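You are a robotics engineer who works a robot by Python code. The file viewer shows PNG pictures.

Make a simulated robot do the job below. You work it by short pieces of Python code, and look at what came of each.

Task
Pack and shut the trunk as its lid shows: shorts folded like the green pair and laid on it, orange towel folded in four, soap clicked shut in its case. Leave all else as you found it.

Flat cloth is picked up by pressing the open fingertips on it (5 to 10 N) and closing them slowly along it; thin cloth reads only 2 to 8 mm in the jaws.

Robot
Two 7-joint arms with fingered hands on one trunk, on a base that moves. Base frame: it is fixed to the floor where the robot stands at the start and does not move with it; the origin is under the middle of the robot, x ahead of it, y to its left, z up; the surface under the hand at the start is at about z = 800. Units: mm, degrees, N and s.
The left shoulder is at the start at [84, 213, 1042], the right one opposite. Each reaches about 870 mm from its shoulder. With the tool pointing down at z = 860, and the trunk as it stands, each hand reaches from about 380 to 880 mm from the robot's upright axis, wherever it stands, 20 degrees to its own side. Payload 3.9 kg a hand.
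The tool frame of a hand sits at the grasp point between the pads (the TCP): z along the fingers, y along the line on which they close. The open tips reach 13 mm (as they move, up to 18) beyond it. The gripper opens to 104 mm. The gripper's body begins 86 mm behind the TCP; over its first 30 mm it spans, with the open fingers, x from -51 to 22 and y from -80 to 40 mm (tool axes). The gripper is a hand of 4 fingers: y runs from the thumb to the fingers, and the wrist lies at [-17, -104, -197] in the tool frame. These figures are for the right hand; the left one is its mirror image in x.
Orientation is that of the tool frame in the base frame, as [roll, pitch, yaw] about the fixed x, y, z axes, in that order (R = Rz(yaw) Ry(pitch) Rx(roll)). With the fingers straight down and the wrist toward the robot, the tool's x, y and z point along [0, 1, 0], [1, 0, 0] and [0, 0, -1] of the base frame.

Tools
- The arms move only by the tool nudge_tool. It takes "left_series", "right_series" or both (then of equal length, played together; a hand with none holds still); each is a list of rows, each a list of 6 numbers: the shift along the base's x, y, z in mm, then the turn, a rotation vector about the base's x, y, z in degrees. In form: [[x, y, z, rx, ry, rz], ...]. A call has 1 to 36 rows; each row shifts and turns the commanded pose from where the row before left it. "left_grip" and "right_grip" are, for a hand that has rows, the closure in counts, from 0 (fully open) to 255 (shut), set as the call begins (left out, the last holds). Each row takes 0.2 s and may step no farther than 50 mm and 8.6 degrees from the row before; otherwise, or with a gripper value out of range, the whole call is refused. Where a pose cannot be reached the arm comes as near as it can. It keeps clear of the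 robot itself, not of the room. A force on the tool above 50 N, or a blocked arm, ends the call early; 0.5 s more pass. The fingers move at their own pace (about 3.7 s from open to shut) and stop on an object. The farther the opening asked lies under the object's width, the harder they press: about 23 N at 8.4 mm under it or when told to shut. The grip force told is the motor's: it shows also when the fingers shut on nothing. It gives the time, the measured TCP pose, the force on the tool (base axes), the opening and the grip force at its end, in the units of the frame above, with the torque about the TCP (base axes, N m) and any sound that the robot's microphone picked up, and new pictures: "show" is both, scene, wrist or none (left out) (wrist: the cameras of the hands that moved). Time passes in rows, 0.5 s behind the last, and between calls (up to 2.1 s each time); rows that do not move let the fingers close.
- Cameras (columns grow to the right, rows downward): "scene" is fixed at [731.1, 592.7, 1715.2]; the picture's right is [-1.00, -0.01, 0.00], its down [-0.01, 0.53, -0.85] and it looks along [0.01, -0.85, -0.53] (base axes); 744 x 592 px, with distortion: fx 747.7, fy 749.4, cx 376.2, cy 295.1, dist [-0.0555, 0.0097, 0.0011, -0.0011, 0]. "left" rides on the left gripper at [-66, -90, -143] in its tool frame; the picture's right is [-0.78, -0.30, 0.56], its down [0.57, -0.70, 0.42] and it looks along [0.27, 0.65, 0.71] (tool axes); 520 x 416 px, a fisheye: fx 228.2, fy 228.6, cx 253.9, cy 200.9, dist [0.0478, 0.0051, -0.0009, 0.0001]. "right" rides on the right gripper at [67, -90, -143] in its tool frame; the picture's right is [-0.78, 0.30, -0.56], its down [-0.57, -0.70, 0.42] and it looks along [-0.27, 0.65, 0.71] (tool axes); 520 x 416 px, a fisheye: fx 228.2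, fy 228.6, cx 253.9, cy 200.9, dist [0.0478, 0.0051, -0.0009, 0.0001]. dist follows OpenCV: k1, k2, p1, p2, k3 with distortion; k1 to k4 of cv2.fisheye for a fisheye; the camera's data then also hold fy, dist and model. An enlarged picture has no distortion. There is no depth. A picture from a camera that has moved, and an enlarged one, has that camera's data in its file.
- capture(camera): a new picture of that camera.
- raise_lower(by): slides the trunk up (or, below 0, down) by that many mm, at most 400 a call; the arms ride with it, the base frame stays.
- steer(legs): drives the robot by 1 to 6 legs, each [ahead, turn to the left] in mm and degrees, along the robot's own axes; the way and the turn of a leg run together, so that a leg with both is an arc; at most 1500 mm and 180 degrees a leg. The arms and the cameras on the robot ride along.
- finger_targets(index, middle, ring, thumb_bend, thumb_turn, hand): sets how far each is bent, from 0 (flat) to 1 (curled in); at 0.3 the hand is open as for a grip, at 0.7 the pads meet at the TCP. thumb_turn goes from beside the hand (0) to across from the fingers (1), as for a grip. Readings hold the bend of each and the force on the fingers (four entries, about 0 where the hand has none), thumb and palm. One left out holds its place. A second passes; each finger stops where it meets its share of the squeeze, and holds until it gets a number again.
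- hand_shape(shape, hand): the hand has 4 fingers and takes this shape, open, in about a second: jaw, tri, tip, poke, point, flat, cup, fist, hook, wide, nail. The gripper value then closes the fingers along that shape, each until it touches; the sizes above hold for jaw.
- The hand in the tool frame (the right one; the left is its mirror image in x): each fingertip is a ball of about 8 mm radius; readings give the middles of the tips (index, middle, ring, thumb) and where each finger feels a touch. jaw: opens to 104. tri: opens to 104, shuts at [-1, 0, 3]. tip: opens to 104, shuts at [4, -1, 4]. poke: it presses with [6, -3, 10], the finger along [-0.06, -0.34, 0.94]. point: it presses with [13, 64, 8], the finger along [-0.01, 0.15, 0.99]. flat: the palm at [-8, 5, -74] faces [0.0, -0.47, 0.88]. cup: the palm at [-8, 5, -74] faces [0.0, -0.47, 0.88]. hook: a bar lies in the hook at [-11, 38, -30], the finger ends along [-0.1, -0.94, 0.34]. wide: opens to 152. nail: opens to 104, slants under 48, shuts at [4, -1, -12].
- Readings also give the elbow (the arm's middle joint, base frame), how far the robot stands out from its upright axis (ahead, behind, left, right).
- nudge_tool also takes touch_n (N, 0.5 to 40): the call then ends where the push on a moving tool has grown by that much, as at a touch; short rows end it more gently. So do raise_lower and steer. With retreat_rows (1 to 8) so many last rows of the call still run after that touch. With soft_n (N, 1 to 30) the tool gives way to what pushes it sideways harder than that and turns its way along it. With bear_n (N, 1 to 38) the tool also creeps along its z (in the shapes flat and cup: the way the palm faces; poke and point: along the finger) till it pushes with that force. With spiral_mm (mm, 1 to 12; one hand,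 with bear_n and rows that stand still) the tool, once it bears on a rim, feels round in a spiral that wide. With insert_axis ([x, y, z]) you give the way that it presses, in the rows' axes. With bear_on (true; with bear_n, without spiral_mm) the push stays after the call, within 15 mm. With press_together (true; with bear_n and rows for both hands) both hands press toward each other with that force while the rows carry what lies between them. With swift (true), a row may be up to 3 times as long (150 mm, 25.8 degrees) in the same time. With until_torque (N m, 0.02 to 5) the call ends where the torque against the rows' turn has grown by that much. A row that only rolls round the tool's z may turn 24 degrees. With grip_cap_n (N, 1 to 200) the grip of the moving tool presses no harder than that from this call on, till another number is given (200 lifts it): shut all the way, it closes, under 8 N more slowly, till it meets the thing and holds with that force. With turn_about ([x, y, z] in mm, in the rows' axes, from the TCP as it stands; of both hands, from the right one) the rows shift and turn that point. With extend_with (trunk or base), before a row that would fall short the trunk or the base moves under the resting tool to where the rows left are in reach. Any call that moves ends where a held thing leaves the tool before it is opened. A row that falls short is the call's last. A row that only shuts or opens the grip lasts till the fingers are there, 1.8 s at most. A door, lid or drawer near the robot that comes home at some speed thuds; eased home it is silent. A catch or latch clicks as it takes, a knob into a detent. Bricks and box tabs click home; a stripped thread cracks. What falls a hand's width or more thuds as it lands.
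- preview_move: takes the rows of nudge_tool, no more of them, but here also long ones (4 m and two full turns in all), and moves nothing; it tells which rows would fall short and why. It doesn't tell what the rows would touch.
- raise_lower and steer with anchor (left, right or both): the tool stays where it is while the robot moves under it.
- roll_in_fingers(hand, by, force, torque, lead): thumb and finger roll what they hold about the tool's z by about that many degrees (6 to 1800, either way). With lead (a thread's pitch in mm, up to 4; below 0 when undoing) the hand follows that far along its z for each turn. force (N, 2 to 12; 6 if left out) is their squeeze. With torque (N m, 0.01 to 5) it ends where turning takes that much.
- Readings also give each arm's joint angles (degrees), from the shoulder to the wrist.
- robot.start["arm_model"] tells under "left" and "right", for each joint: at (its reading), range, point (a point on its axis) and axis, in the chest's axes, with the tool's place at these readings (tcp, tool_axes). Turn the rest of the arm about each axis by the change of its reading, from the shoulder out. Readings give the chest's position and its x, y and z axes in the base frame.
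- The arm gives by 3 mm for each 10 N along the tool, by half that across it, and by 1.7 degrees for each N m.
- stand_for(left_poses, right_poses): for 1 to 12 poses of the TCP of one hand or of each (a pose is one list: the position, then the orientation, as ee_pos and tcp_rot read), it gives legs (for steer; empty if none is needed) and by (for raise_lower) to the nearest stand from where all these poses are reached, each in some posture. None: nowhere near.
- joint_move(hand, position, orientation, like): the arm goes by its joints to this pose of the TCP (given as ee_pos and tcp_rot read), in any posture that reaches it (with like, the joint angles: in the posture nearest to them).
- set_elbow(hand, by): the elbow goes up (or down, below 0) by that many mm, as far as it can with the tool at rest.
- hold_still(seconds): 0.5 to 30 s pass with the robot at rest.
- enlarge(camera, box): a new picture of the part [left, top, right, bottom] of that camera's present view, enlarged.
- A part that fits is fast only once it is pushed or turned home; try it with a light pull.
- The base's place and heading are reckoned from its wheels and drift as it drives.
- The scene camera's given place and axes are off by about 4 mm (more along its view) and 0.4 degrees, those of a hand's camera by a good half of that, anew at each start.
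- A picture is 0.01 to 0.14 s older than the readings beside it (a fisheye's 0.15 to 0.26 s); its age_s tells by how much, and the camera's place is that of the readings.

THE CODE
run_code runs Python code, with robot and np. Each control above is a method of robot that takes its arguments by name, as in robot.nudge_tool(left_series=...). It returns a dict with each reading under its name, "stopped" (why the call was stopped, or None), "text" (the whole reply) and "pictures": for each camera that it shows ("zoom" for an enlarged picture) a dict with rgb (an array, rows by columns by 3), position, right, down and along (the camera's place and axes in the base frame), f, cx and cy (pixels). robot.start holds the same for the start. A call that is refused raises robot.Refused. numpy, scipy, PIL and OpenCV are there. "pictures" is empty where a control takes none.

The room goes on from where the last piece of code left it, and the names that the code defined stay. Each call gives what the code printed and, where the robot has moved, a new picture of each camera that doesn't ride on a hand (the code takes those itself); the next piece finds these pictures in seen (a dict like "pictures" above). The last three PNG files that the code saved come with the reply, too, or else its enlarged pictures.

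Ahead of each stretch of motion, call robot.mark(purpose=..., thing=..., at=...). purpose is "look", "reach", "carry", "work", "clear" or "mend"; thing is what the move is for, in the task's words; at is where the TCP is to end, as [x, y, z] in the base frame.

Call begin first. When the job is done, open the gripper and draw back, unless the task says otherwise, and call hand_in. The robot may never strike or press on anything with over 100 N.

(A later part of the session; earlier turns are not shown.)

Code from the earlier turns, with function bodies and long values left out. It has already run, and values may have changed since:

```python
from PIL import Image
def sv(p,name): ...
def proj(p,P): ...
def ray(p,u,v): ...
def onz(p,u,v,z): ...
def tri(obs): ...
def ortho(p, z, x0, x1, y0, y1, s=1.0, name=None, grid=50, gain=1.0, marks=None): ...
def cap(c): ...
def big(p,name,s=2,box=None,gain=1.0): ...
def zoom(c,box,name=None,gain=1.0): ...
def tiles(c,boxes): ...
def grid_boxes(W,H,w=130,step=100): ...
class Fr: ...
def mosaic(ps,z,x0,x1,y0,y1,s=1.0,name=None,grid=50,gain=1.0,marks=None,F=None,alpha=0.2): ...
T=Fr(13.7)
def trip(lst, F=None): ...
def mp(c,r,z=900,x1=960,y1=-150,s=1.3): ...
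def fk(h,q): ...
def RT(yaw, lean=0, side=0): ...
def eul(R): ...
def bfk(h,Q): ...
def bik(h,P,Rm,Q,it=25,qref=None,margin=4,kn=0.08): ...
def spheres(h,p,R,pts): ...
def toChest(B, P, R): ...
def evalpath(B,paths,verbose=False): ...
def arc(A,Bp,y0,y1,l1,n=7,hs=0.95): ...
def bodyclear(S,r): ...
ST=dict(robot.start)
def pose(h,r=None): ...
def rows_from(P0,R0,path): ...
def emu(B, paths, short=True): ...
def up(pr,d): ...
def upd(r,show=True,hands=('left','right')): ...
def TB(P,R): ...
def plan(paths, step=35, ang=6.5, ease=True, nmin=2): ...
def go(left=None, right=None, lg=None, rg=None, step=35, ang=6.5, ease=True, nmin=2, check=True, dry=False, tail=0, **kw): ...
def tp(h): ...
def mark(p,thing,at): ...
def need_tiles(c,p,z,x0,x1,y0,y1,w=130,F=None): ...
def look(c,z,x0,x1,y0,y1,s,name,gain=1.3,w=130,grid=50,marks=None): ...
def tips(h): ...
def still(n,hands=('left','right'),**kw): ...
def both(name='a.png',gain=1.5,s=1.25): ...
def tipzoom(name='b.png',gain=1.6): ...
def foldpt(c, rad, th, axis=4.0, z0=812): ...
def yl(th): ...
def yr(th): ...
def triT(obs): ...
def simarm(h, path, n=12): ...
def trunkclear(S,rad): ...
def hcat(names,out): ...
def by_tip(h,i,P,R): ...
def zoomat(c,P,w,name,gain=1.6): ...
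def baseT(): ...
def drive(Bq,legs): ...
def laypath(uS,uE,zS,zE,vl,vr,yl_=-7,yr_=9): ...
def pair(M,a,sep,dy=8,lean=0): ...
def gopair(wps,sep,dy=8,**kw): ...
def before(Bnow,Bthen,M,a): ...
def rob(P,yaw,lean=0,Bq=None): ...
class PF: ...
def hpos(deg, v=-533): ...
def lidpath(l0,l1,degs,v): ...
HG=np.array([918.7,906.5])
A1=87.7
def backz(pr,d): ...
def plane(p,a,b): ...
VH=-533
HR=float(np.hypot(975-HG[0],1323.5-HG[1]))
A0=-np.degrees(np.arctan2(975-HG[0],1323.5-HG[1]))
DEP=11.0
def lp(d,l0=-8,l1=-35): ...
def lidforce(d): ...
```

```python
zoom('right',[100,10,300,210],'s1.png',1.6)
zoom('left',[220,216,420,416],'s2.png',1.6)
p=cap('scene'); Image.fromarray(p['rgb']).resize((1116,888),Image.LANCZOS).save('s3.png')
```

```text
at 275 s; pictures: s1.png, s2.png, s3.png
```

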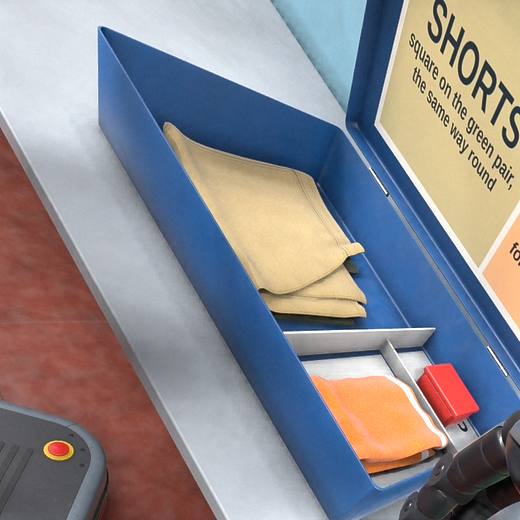

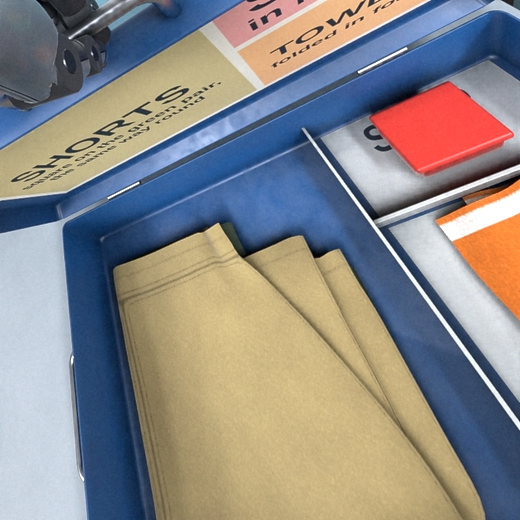

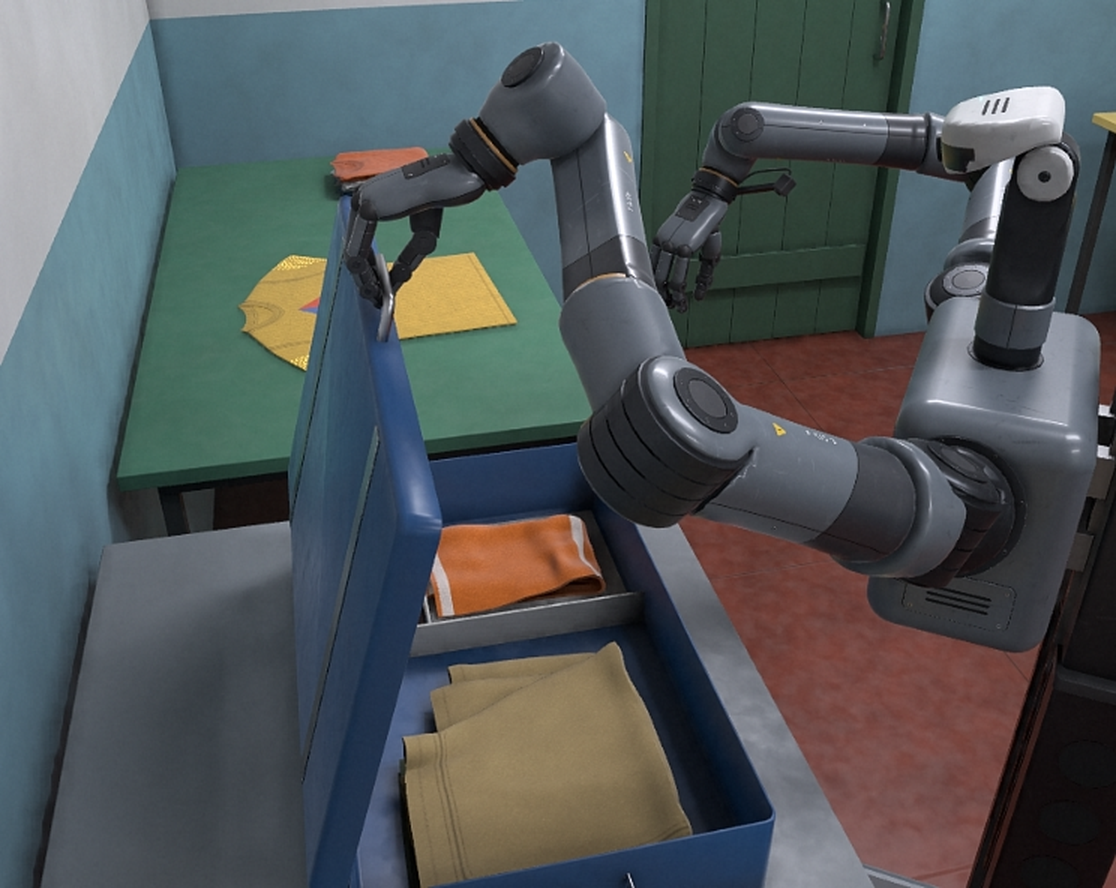

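```python
VH=-535.5
mark('work','lid of the trunk',lp(A1)[0])
r=go(left=[lp(d) for d in (22,29,36)],step=16,tail=2)
lidforce(36)
both('s0.png',1.2)
```

```text
t 277.4 stopped: None | base [294.7, -326.9, -21.4] chest z 1159.1
  left T [ 675.  -534.6 1237.2] yaw 1.1 z [ 0.35  0.01 -0.94] F [2.9, -3.4, -1.5] open 0.0 grip 23.1 q [ 134.   76.  -91.  138.   84. -107.  114.] elb [ 610. -183. 1377.]
  + left_mean force : [3.97, -3.4, -1.26]
  + left_touch : [[-8.3, 7.0, -11.1], None, [29.7, 5.4, -8.2], [-1.7, -1.7, -3.6]]
  + right_mean force : [-0.02, -0.14, 0.06]
  + left joints allow a turn about the tool's z of : [270.0, -90.0]
  radial -2.4 along the swing -0.7 side -4.0 M [-0.01, 0.06, -0.06] [[-6.8, 4.2, 3.1], [11.1, 0.7, 3.6], [29.9, 4.7, -1.0], [0.2, -4.4, 0.5]]
at 277 s; pictures: scene, s0.png
```

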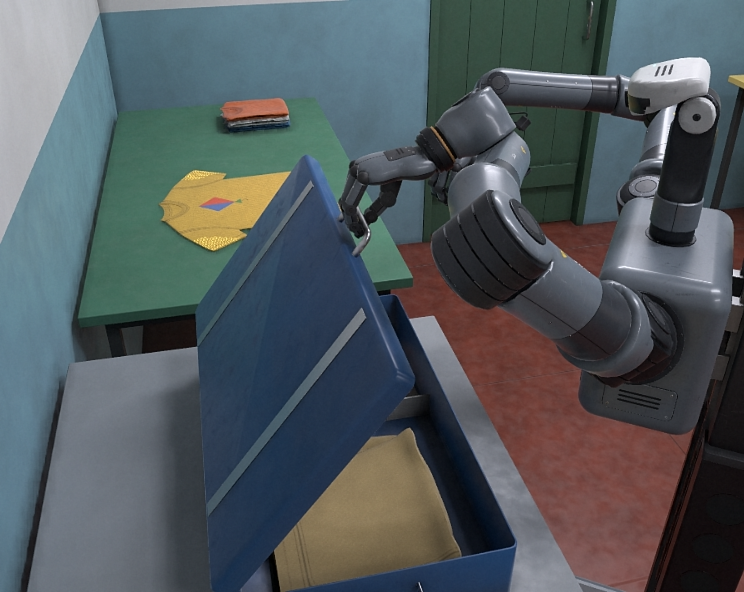

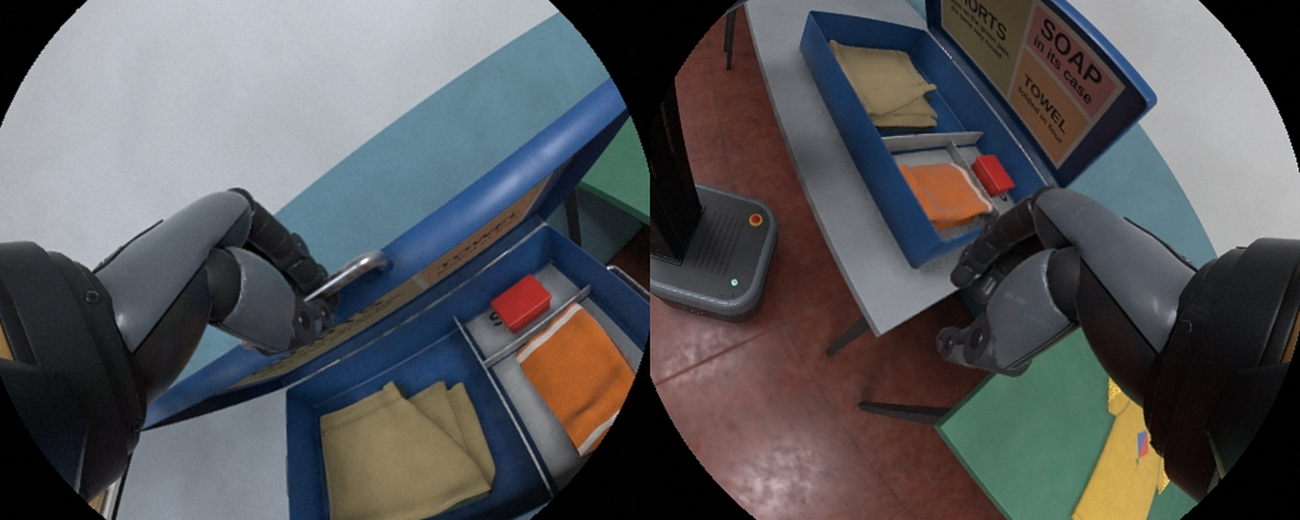

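```python
go(left=[lp(d) for d in (43,50,57,64,71,78,84,A1)]+[backz(lp(A1),50)],step=16,dry=True)
B=baseT(); B2=drive(B,[[-230,20]]); print(B,B2)
print({k:v for k,v in ST.items() if 'stand' in k or 'out' in k})
```

```text
PREVIEW 29 rows: left hand would fall short: row 5, 6, 7, 8, 9, 10, 11, 12, 13, 14, 15, 16, 17, 18, 19, 20, 21, 22, 23, 24, 25 (row 5: joint 1, 4 at its end (1 is at the shoulder); short by 8.0 mm and 0.0 degrees; the last pose is in reach with the trunk moved by 150.0 mm; with extend_with the robot looks for a place from which the rows are in reach)
[ 208.89313571 -387.39560897  -35.1        1159.1       ] [   1.66813533 -290.32432556  -15.1        1159.1       ]
{'stands out': [530.0, 240.0, 470.0, 560.0], "left joints allow a turn about the tool's z of": [270.0, -90.0], "right joints allow a turn about the tool's z of": [190.0, -140.0]}
at 277 s; pictures: scene
```

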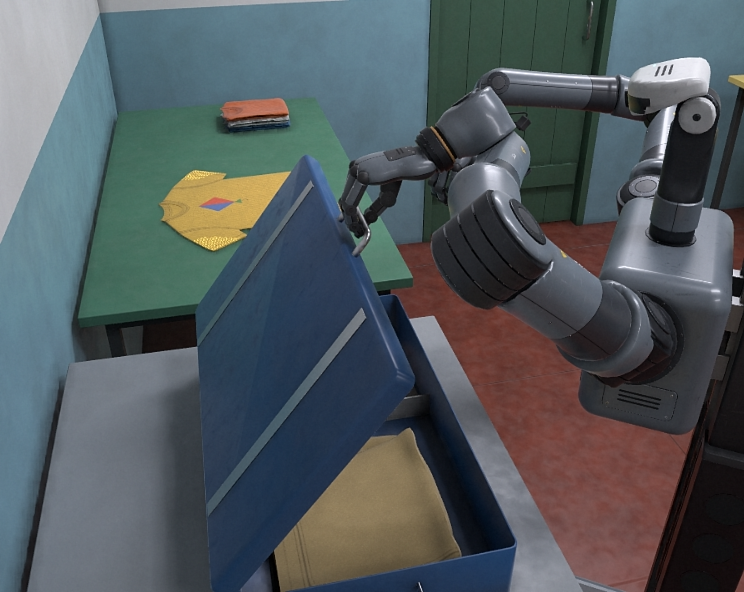

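```python
r=upd(robot.steer(legs=[[-230,20]],anchor='left'))
lidforce(36); print(baseT())
both('s0.png',1.2)
```

```text
t 282.9 stopped: None | base [68.3, -280.8, -1.1] chest z 1159.4
  left T [ 676.1 -529.6 1237.1] yaw 1.7 z [ 0.35  0.01 -0.94] F [0.7, 6.9, 0.1] open 0.0 grip 22.9 q [121.  26. -94.  68.  70. -78.  87.] elb [ 372. -197. 1336.]
  right T [ 361.1 -747.  1070.2] yaw 51.6 z [-0. -0. -1.] F [0.2, 0.0, 0.1] open 28.9 grip 0.0 q [ 76. 113. -67. 114. 139. -68. -52.] elb [ -39. -788. 1271.]
  + left_touch : [[-8.3, 7.1, -10.7], None, [30.8, 5.5, -8.7], [0.8, -1.8, -2.5]]
  radial -1.3 along the swing -1.9 side 6.5 M [-0.13, 0.08, -0.03] [[-6.8, 4.6, 2.7], [10.9, -0.6, 3.2], [29.9, 4.7, -1.0], [0.1, -2.6, 0.4]]
[-1.47346519e-01 -2.88987038e+02 -1.48000000e+01  1.15940000e+03]
at 283 s; pictures: scene, s0.png
```

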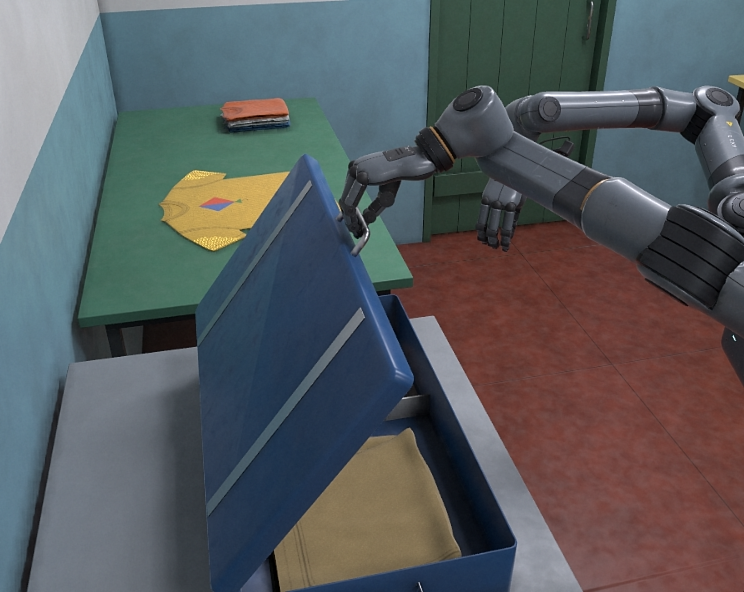

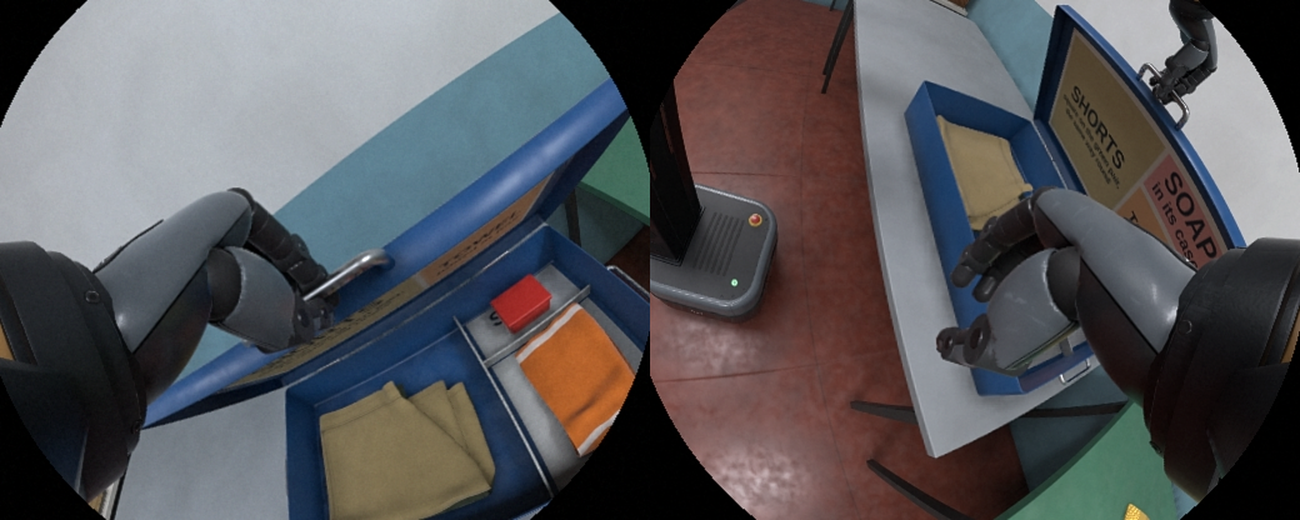

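```python
print(lp(36)[0])
VH+= -527-lp(36)[0][1]
HG=(HG[0]+1.0,HG[1])
print(lp(36)[0],lp(A1)[0])
go(left=[lp(d) for d in (43,50,57,64,71,78,84,A1)]+[backz(lp(A1),50)],step=16,dry=True)
r=go(left=[lp(d) for d in (43,50,57,64,72)],step=16,tail=2)
lidforce(72)
both('s0.png',1.2)
```

```text
[ 675.19745641 -535.43986894 1236.60858277]
[ 676.19745641 -527.         1236.60858277] [ 505.56412351 -526.96102824  914.37612059]
PREVIEW 29 rows: every row is in reach
t 287.2 stopped: None | base [68.4, -280.8, -1.2] chest z 1159.4
  left T [ 522.6 -529.1 1026.5] yaw 0.7 z [ 0.51  0.01 -0.86] F [-1.7, -2.5, 0.6] open 0.0 grip 23.3 q [ 114.   23. -106.  109.   49.  -93.  132.] elb [ 392. -203. 1295.]
  + left_mean force : [-1.65, -2.55, 0.45]
  + left_touch : [[-8.5, 6.1, -13.7], None, None, None]
  + right_mean force : [0.02, -0.27, 0.14]
  + left joints allow a turn about the tool's z of : [110.0, -50.0]
  radial 2.3 along the swing 0.1 side -2.0 M [0.02, 0.05, 0.03] [[-6.3, 5.4, 3.5], [10.9, -0.6, 3.2], [29.9, 0.7, -2.4], [0.1, -2.6, 0.4]]
at 287 s; pictures: scene, s0.png
```

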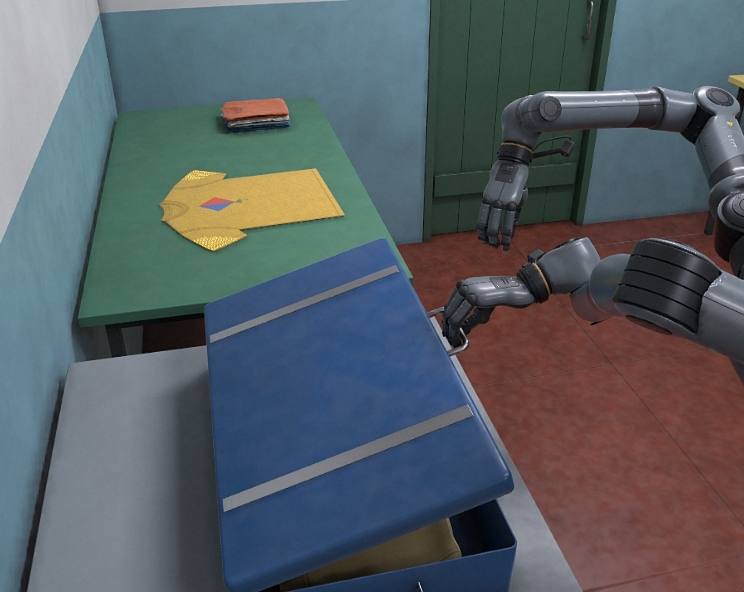

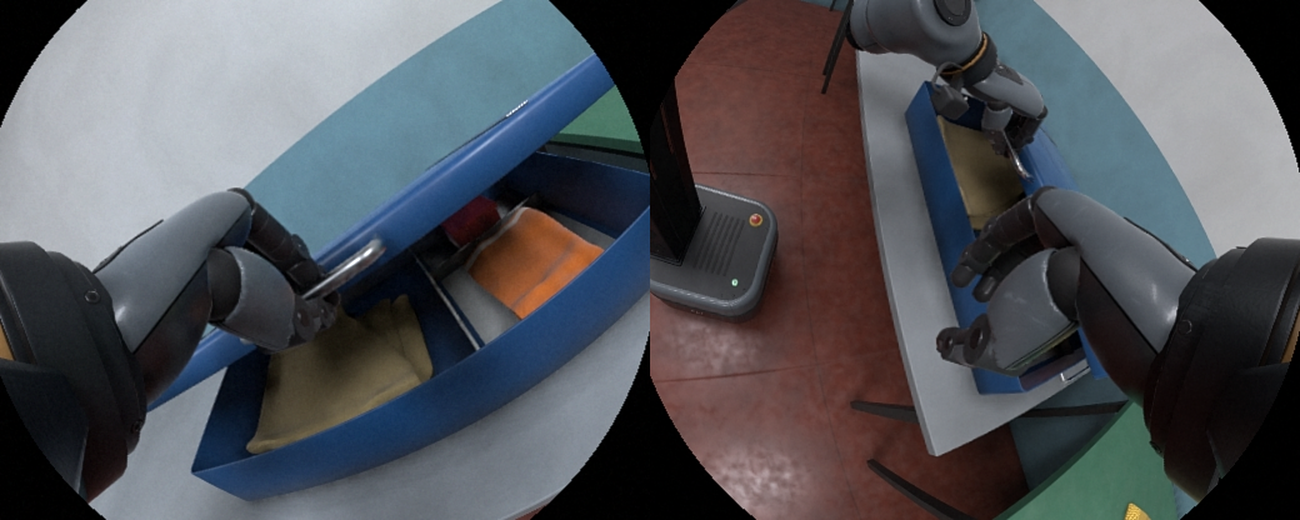

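```python
VH-=2
r=go(left=[lp(d) for d in (77,82)],step=12,ease=False)
lidforce(82)
r=go(left=[lp(d) for d in (85,A1)],step=5,ease=False,touch_n=8,tail=2)
lidforce(A1)
both('s0.png',1.2)
zoomat('scene',[520,-450,910],240,'s1.png',1.4)
```

```text
t 288.8 stopped: None | base [68.4, -280.8, -1.2] chest z 1159.4
  left T [ 507.3 -529.   955.6] yaw 0.8 z [ 0.55  0.01 -0.83] F [-4.1, -2.0, -2.7] open 0.0 grip 22.6 q [ 109.   16. -112.  107.   43.  -96.  140.] elb [ 392. -232. 1255.]
  + left_touch : [None, None, None, [-1.2, -4.7, -17.2]]
  + left joints allow a turn about the tool's z of : [150.0, -50.0]
  radial 4.0 along the swing 3.3 side -1.0 M [0.01, 0.03, 0.0] [[-7.2, 3.5, 2.7], [10.9, -0.6, 3.2], [29.9, 0.7, -2.4], [0.1, -2.6, 0.4]]
t 291.5 stopped: None | base [68.4, -280.8, -1.2] chest z 1158.6
  left T [ 507.3 -528.9  913.3] yaw 1.0 z [ 0.57  0.01 -0.82] F [-2.9, -3.0, -5.4] open 0.8 grip 22.8 q [ 106.   11. -116.  103.   41.  -96.  144.] elb [ 391. -248. 1228.]
  + left_mean force : [-2.28, -2.43, -3.68]
  + left_touch : [None, None, None, [1.0, -6.8, -6.3]]
  + right_mean force : [0.06, -0.22, 0.1]
  + left joints allow a turn about the tool's z of : [170.0, -40.0]
  radial 3.3 along the swing 5.5 side -2.2 M [0.05, -0.04, 0.06] [[-7.2, 3.1, 2.3], [11.8, 0.6, 4.0], [29.8, 3.4, 0.1], [1.6, -8.0, 1.3]]
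at 292 s; pictures: scene, s0.png, s1.png
```

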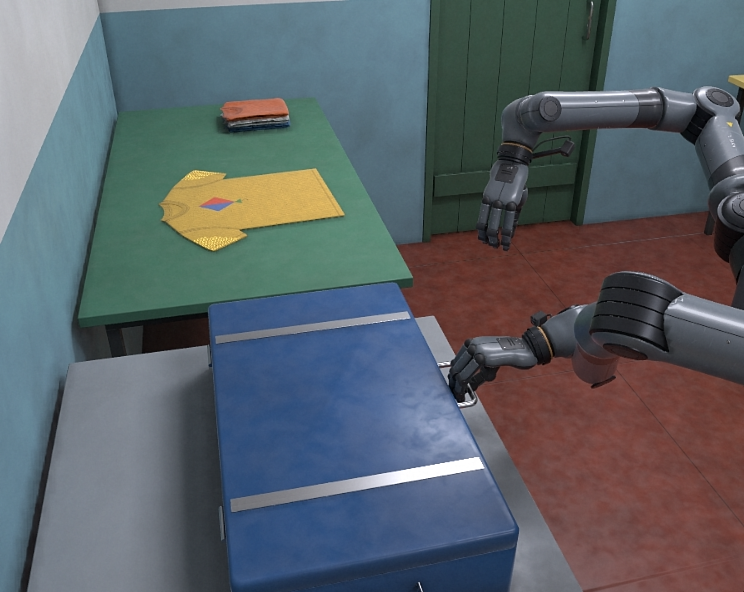

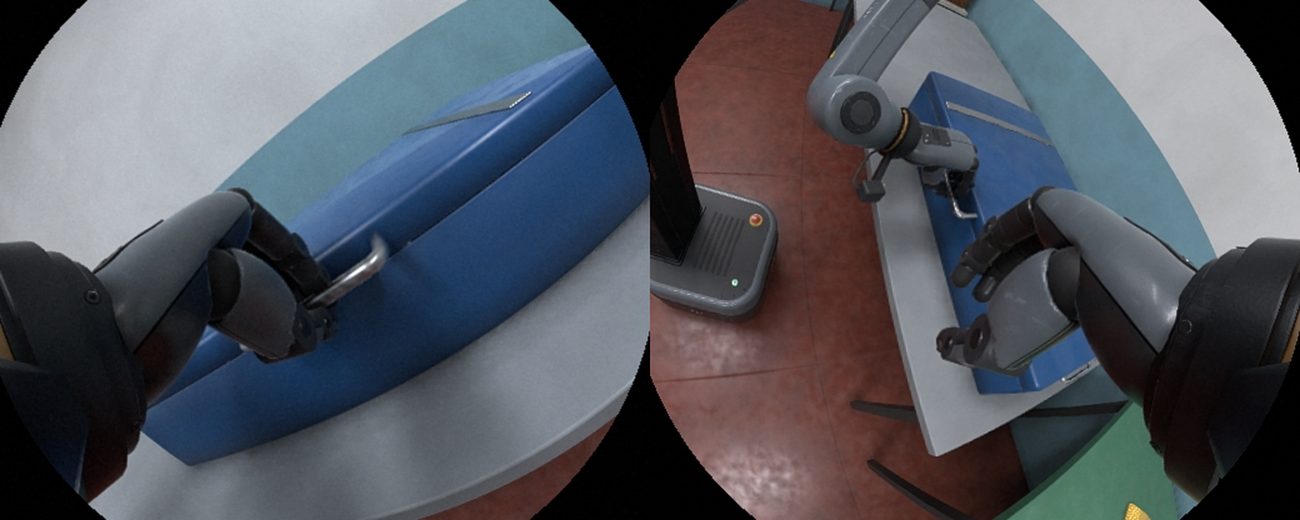

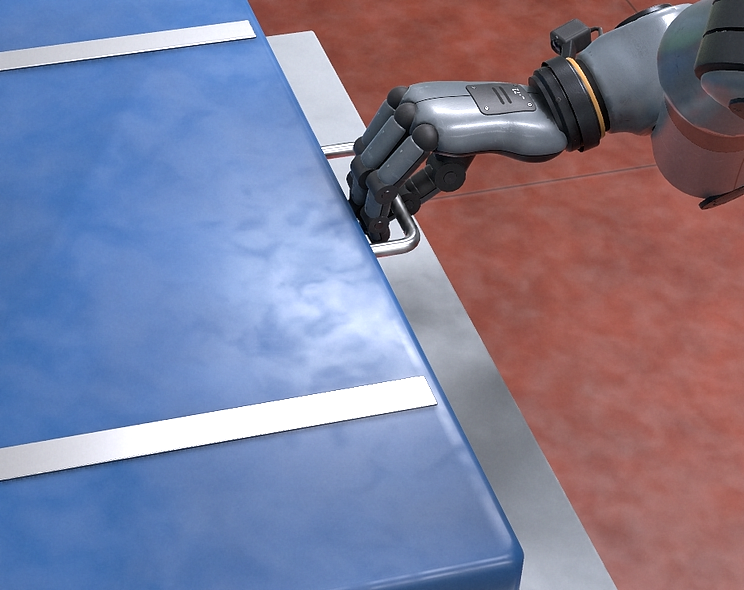

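```python
zoom('left',[270,110,450,290],'s0.png',1.8)
zoom('scene',[420,500,540,592],'s1.png',1.6)
zoom('right',[240,240,350,330],'s2.png',1.8)
print(ST.get('text')[:1500])
```

```text
time: 291.5
left_ee_pos: [618.1, -393.7, 913.3]
left_tcp_rot: [145.3, 0.0, 104.7]
left_contact_force: [-2.9, -3.0, -5.4]
left_mean force: [-2.28, -2.43, -3.68]
left_moment: [0.05, -0.04, 0.06]
left_opening: 0.8
left_gripper_force: 22.8
left_shape: wide
left_bend: [0.72, 0.72, 0.71, 0.67, 1.0]
left_finger forces: [0.0, 0.0, 0.1, 0.0, 12.7, 0.1]
left_fingertips: [[-7.2, 3.1, 2.3], [11.8, 0.6, 4.0], [29.8, 3.4, 0.1], [1.6, -8.0, 1.3]]
left_touch: [-, -, -, [1.0, -6.8, -6.3]]
left_joint angles: [105.7, 11.0, -116.5, 102.7, 41.0, -96.3, 144.2]
left_elbow: [438.1, -148.1, 1228.1]
right_ee_pos: [526.8, -642.9, 1069.9]
right_tcp_rot: [-179.8, 0.0, 155.3]
right_contact_force: [0.2, -0.3, 0.1]
right_mean force: [0.06, -0.22, 0.1]
right_moment: [0.02, 0.03, 0.02]
right_opening: 28.9
right_gripper_force: 0.0
right_shape: jaw
right_bend: [0.59, 0.59, 0.59, 0.59, 1.0]
right_finger forces: [0.0, 0.0, 0.0, 0.0, 0.1, 0.0]
right_fingertips: [[8.7, 22.7, 4.7], [-10.6, 22.0, 4.1], [-30.9, 22.9, -0.9], [0.1, -23.0, 3.0]]
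right_joint angles: [76.3, 112.8, -66.8, 113.4, 139.3, -67.9, -51.6]
right_elbow: [148.9, -775.0, 1270.1]
left joints allow a turn about the tool's z of: [170.0, -40.0]
trunk travel left (down, up): [-612.0, 328.0]
robot x, y, heading: [68.4, -280.8, -1.2]
stands out: [580.0, 240.0, 290.0, 570.0]
chest position: [68.1, -281.9, 1158.6]
chest axes: [[0.9998, -0.0219, -0.0003], [0.0219, 0.9998, 0.0007], [0.0002, -0.0007, 1.0]]
at 292 s; pictures: s0.png, s1.png, s2.png
```

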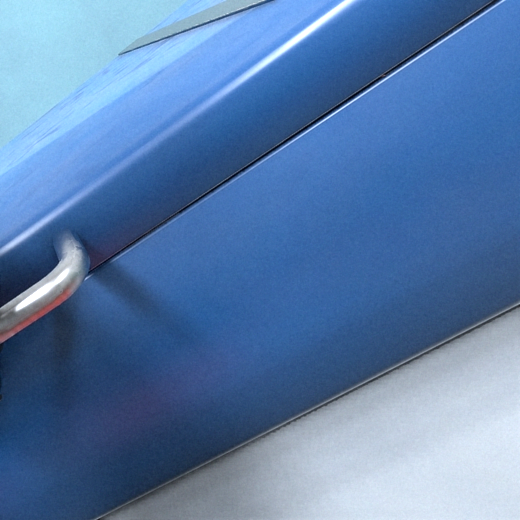

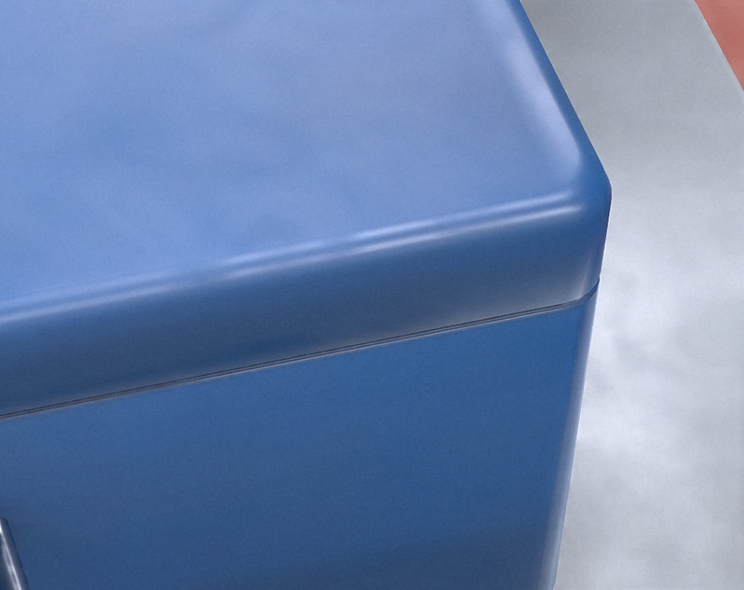

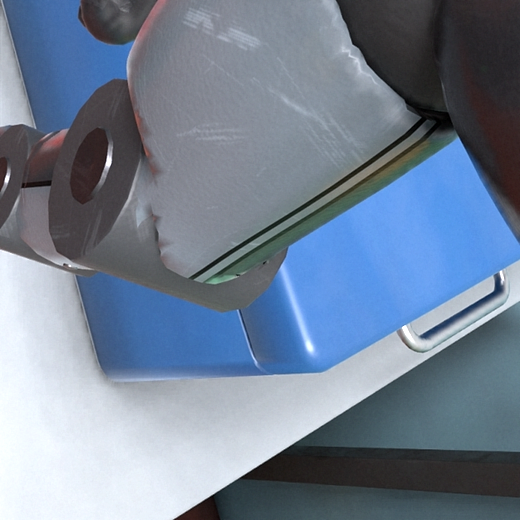

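```python
P,R=tp('left')
r=go(left=(P+[-1,0,-5],R),step=2,ease=False,touch_n=12,tail=3)
lidforce(A1); print(ST['left_finger forces'],ST['left_touch'])
zoom('left',[270,110,450,290],'s0.png',1.8)
zoom('scene',[420,500,540,592],'s1.png',1.6)
zoomat('scene',[505,-530,920],110,'s2.png',1.6)
```

```text
t 293.2 stopped: None | base [68.4, -280.8, -1.1] chest z 1158.5
  left T [ 507.3 -527.6  910.9] yaw 1.2 z [ 0.57  0.01 -0.82] F [0.3, -0.1, 0.3] open 1.1 grip 13.9 q [ 105.   11. -117.  102.   41.  -96.  144.] elb [ 390. -248. 1226.]
  + left_mean force : [-1.04, -1.02, -1.46]
  + right_mean force : [0.11, -0.23, 0.11]
  + left joints allow a turn about the tool's z of : [180.0, -40.0]
  radial -0.3 along the swing -0.3 side -0.2 M [-0.02, 0.07, 0.01] [[-7.1, 5.6, 4.2], [11.2, 2.0, 4.3], [29.6, 1.3, -0.4], [2.4, -8.7, 0.3]]
[0.0, 0.0, 0.1, 0.1, 0.0, 0.1] [None, None, None, [1.0, -6.8, -6.3]]
at 293 s; pictures: scene, s0.png, s1.png, s2.png
```

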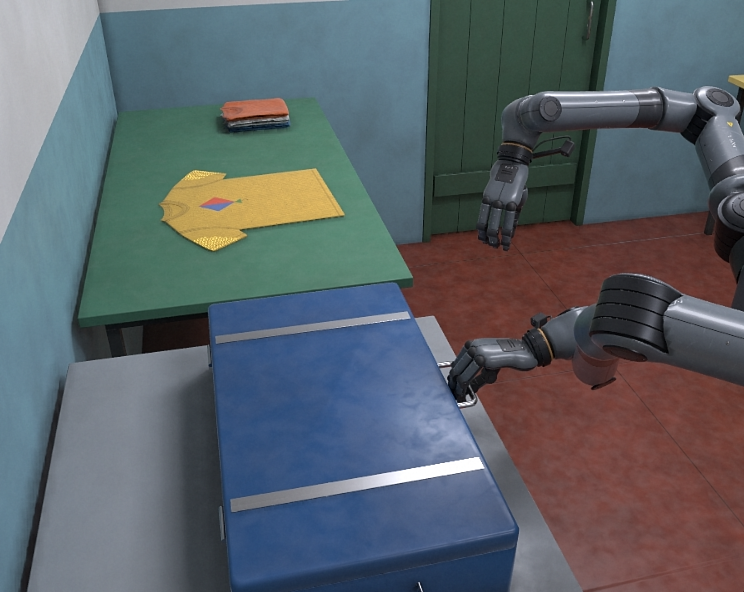

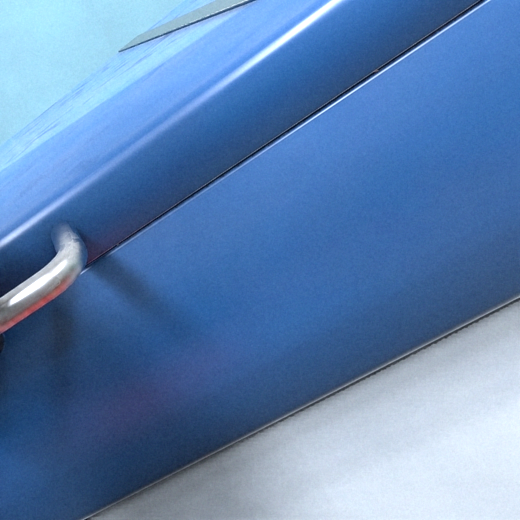

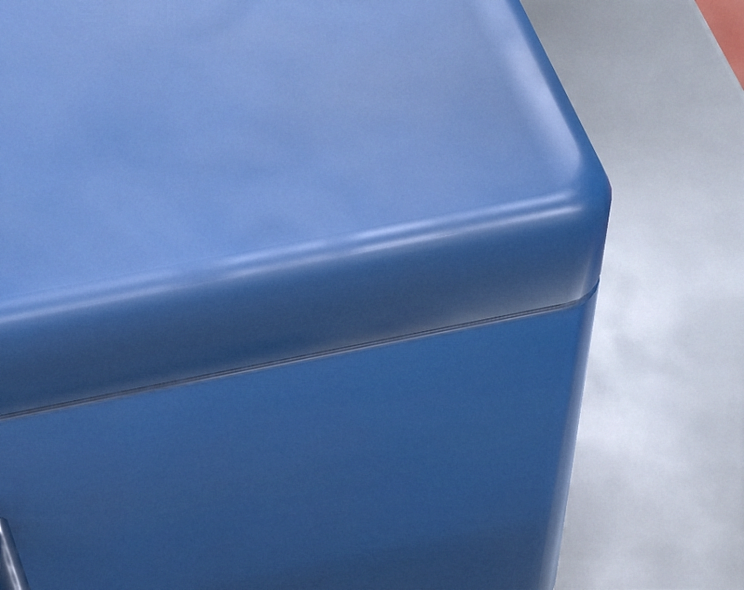

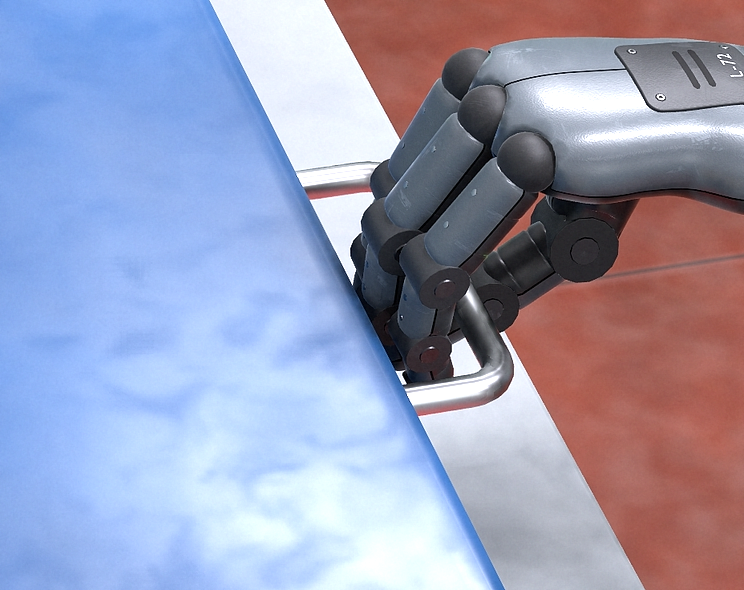

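```python
P,R=tp('left')
P1=P-R[:,1]*3; P2=P1-R[:,2]*45
Pe=np.array([425.,-480,1050]); Re=RT(0.9,-22)
go(left=[(P1,R),(P2,R),(Pe,Re)],dry=True)
mark('clear','handle of the lid',Pe)
r=go(left=(P1,R),lg=212,nmin=3,ease=False)
print(ST['left_fingertips'],ST['left_finger forces'])
if ST['left_opening']>17:
    r=go(left=(P2,R),step=12,touch_n=8)
zoomat('scene',[495,-530,930],130,'s2.png',1.6)
```

```text
PREVIEW 7 rows: every row is in reach
t 294.3 stopped: None | base [68.2, -280.8, -1.2] chest z 1158.4
  left T [ 498.1 -529.2  908. ] yaw 1.0 z [ 0.57  0.01 -0.82] F [-11.2, -3.1, -3.5] open 28.5 grip 0.1 q [ 105.   10. -116.  103.   41.  -97.  145.] elb [ 390. -251. 1223.]
  + left_touch : [None, [10.5, 37.2, -2.4], [32.8, 40.0, -6.3], None]
  + left joints allow a turn about the tool's z of : [180.0, -40.0]
[[-9.2, 20.4, 4.1], [10.9, 14.6, 1.0], [30.4, 21.7, -0.1], [1.9, -24.5, 1.7]] [0.0, 10.6, 1.0, 0.1, 0.1, 0.0]
t 296.5 stopped: None | base [68.4, -280.8, -1.2] chest z 1159.5
  left T [ 485.1 -526.9  947.9] yaw 1.1 z [ 0.57  0.01 -0.82] F [0.0, -0.2, 0.8] open 25.8 grip 0.1 q [ 108.   13. -112.  108.   43. -100.  143.] elb [ 388. -243. 1248.]
  + left joints allow a turn about the tool's z of : [150.0, -40.0]
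at 297 s; pictures: scene, s2.png
```

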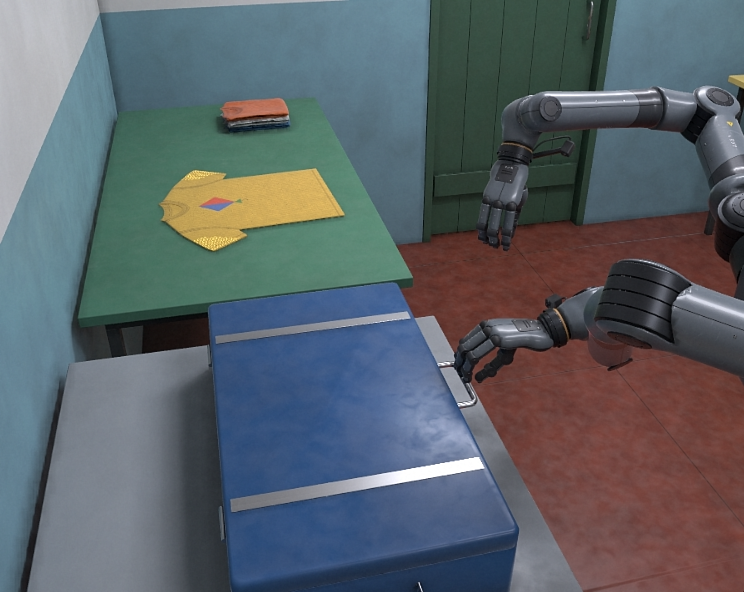

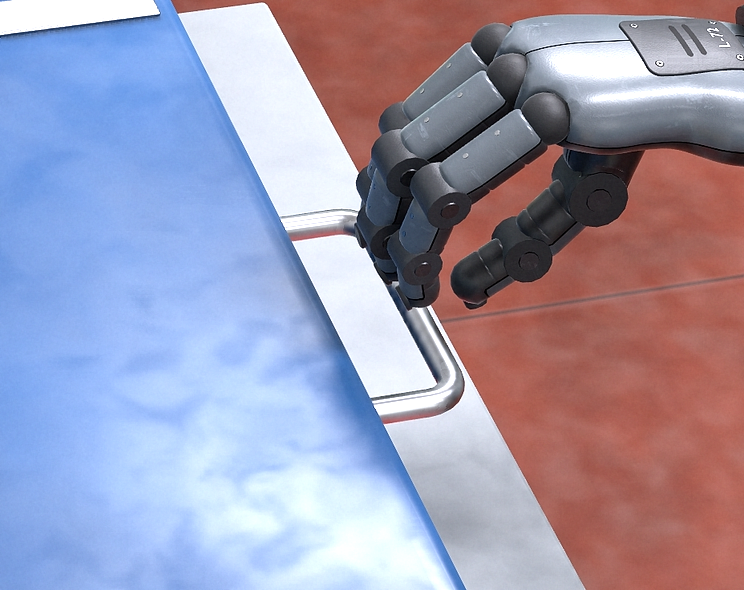

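```python
Pr,Rr=tp('right')
r=go(left=(Pe,Re),right=(Pr,Rr),lg=0,rg=0,step=14,tail=3)
both('s0.png',1.3)
zoom('scene',[180,260,560,592],'s1.png',1.3)
```

```text
t 299.6 stopped: None | base [68.4, -280.8, -1.2] chest z 1159.4
  left T [ 425.7 -480.  1049.3] yaw 0.9 z [ 0.37  0.01 -0.93] F [0.6, 0.0, 0.2] open 151.2 grip 0.0 q [ 118.   32.  -96.  128.   63. -100.  137.] elb [ 386. -169. 1329.]
  right T [ 359.3 -748.3 1070.3] yaw 51.6 z [-0. -0. -1.] F [0.0, -0.1, 0.2] open 103.0 grip 0.1 q [ 76. 113. -67. 114. 139. -68. -52.] elb [ -39. -788. 1271.]
  + left_mean force : [0.33, -0.05, 0.13]
  + right_mean force : [0.04, -0.12, 0.21]
  + left joints allow a turn about the tool's z of : [100.0, -40.0]
  + right joints allow a turn about the tool's z of : [150.0, -140.0]
at 300 s; pictures: scene, s0.png, s1.png
```

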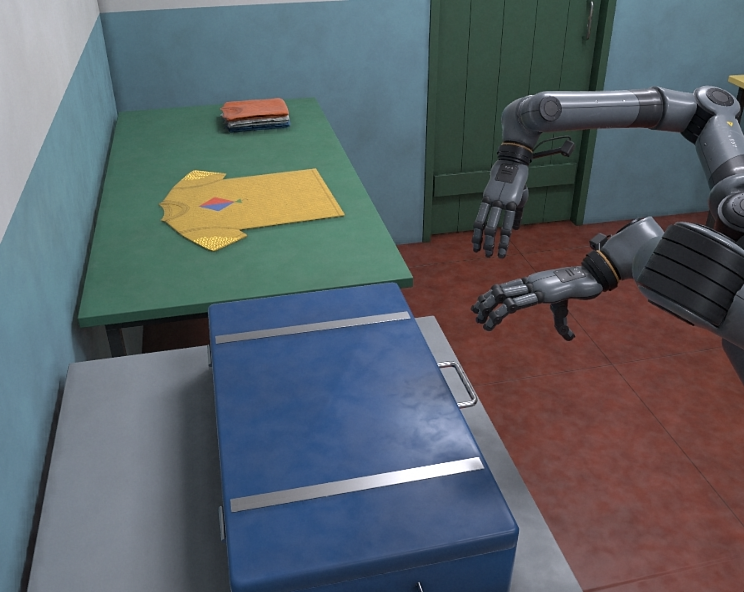

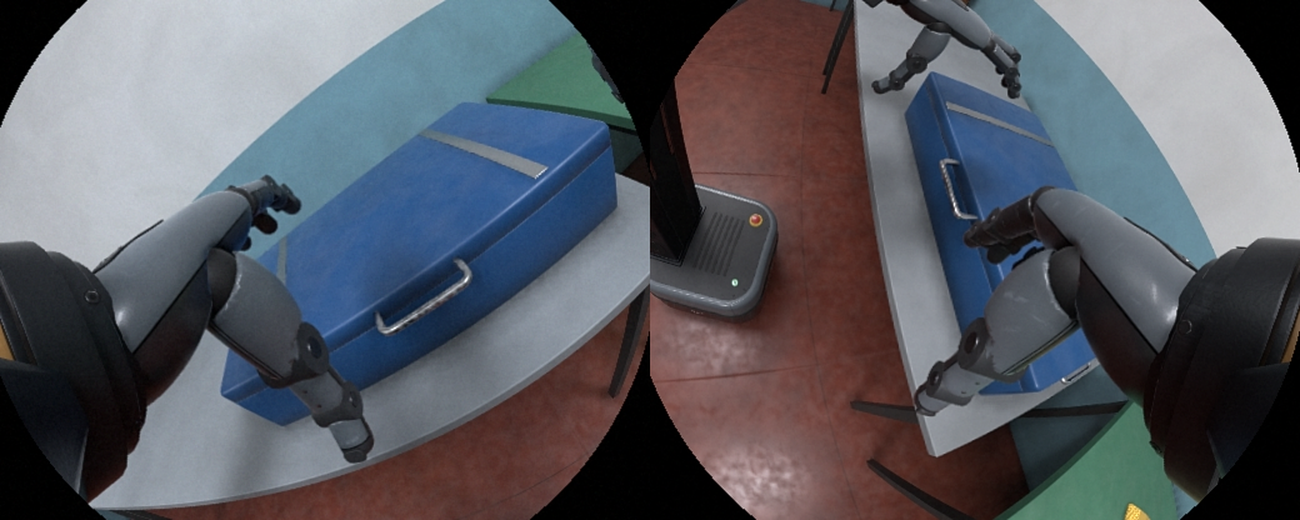

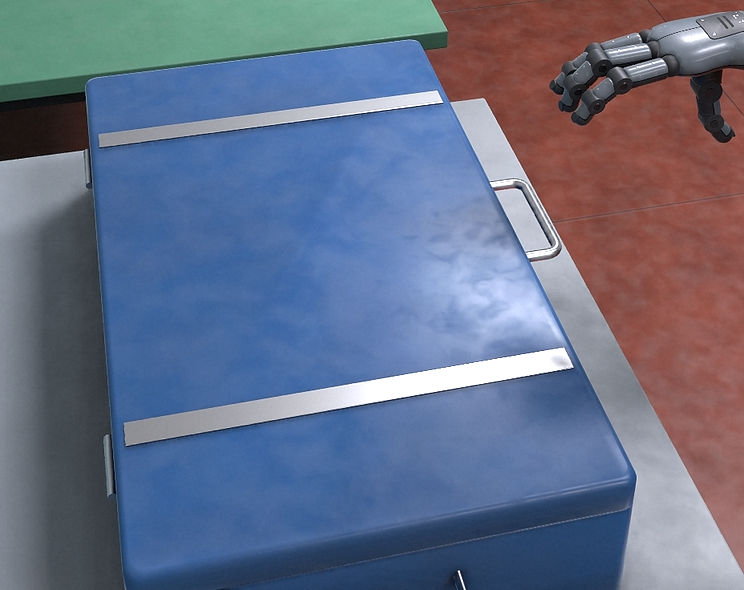

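```python
a=robot.start['pictures']['scene']['rgb']; b=cap('scene')['rgb']
Image.fromarray(np.hstack([a,b])).save('s0.png')
zoom('left',[260,70,510,320],'s1.png',1.8)
zoom('left',[160,220,330,360],'s2.png',1.8)
```

```text
at 300 s; pictures: s0.png, s1.png, s2.png
```

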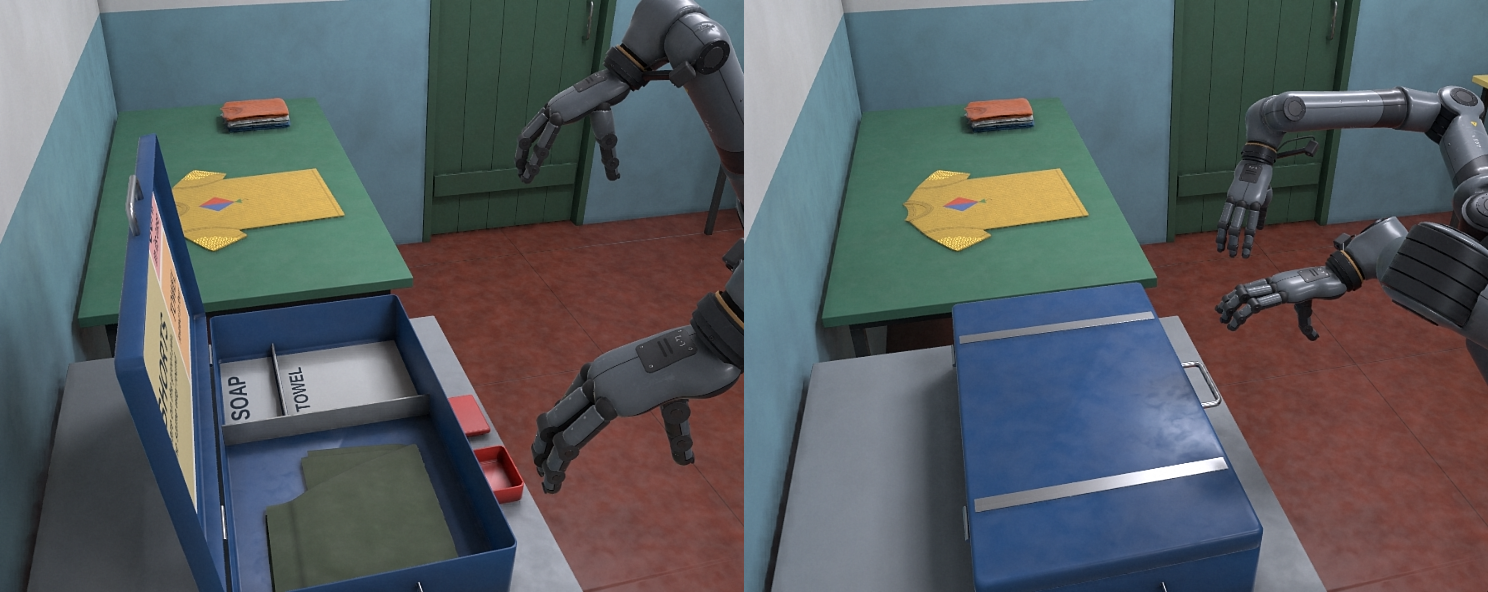

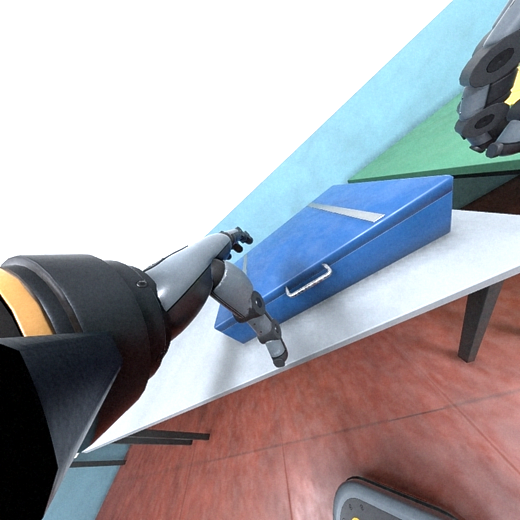

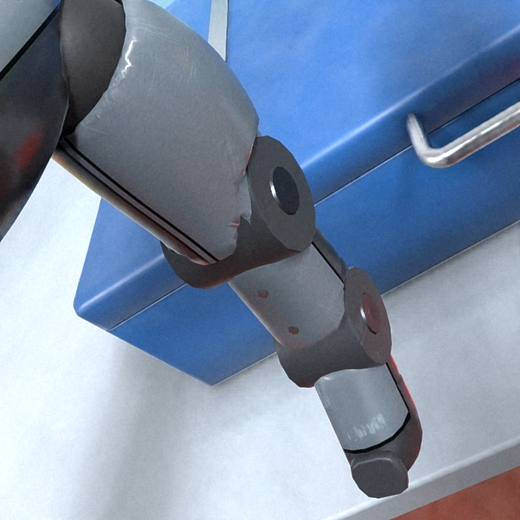

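Request:
hand_in()

```text
Handed in.
```

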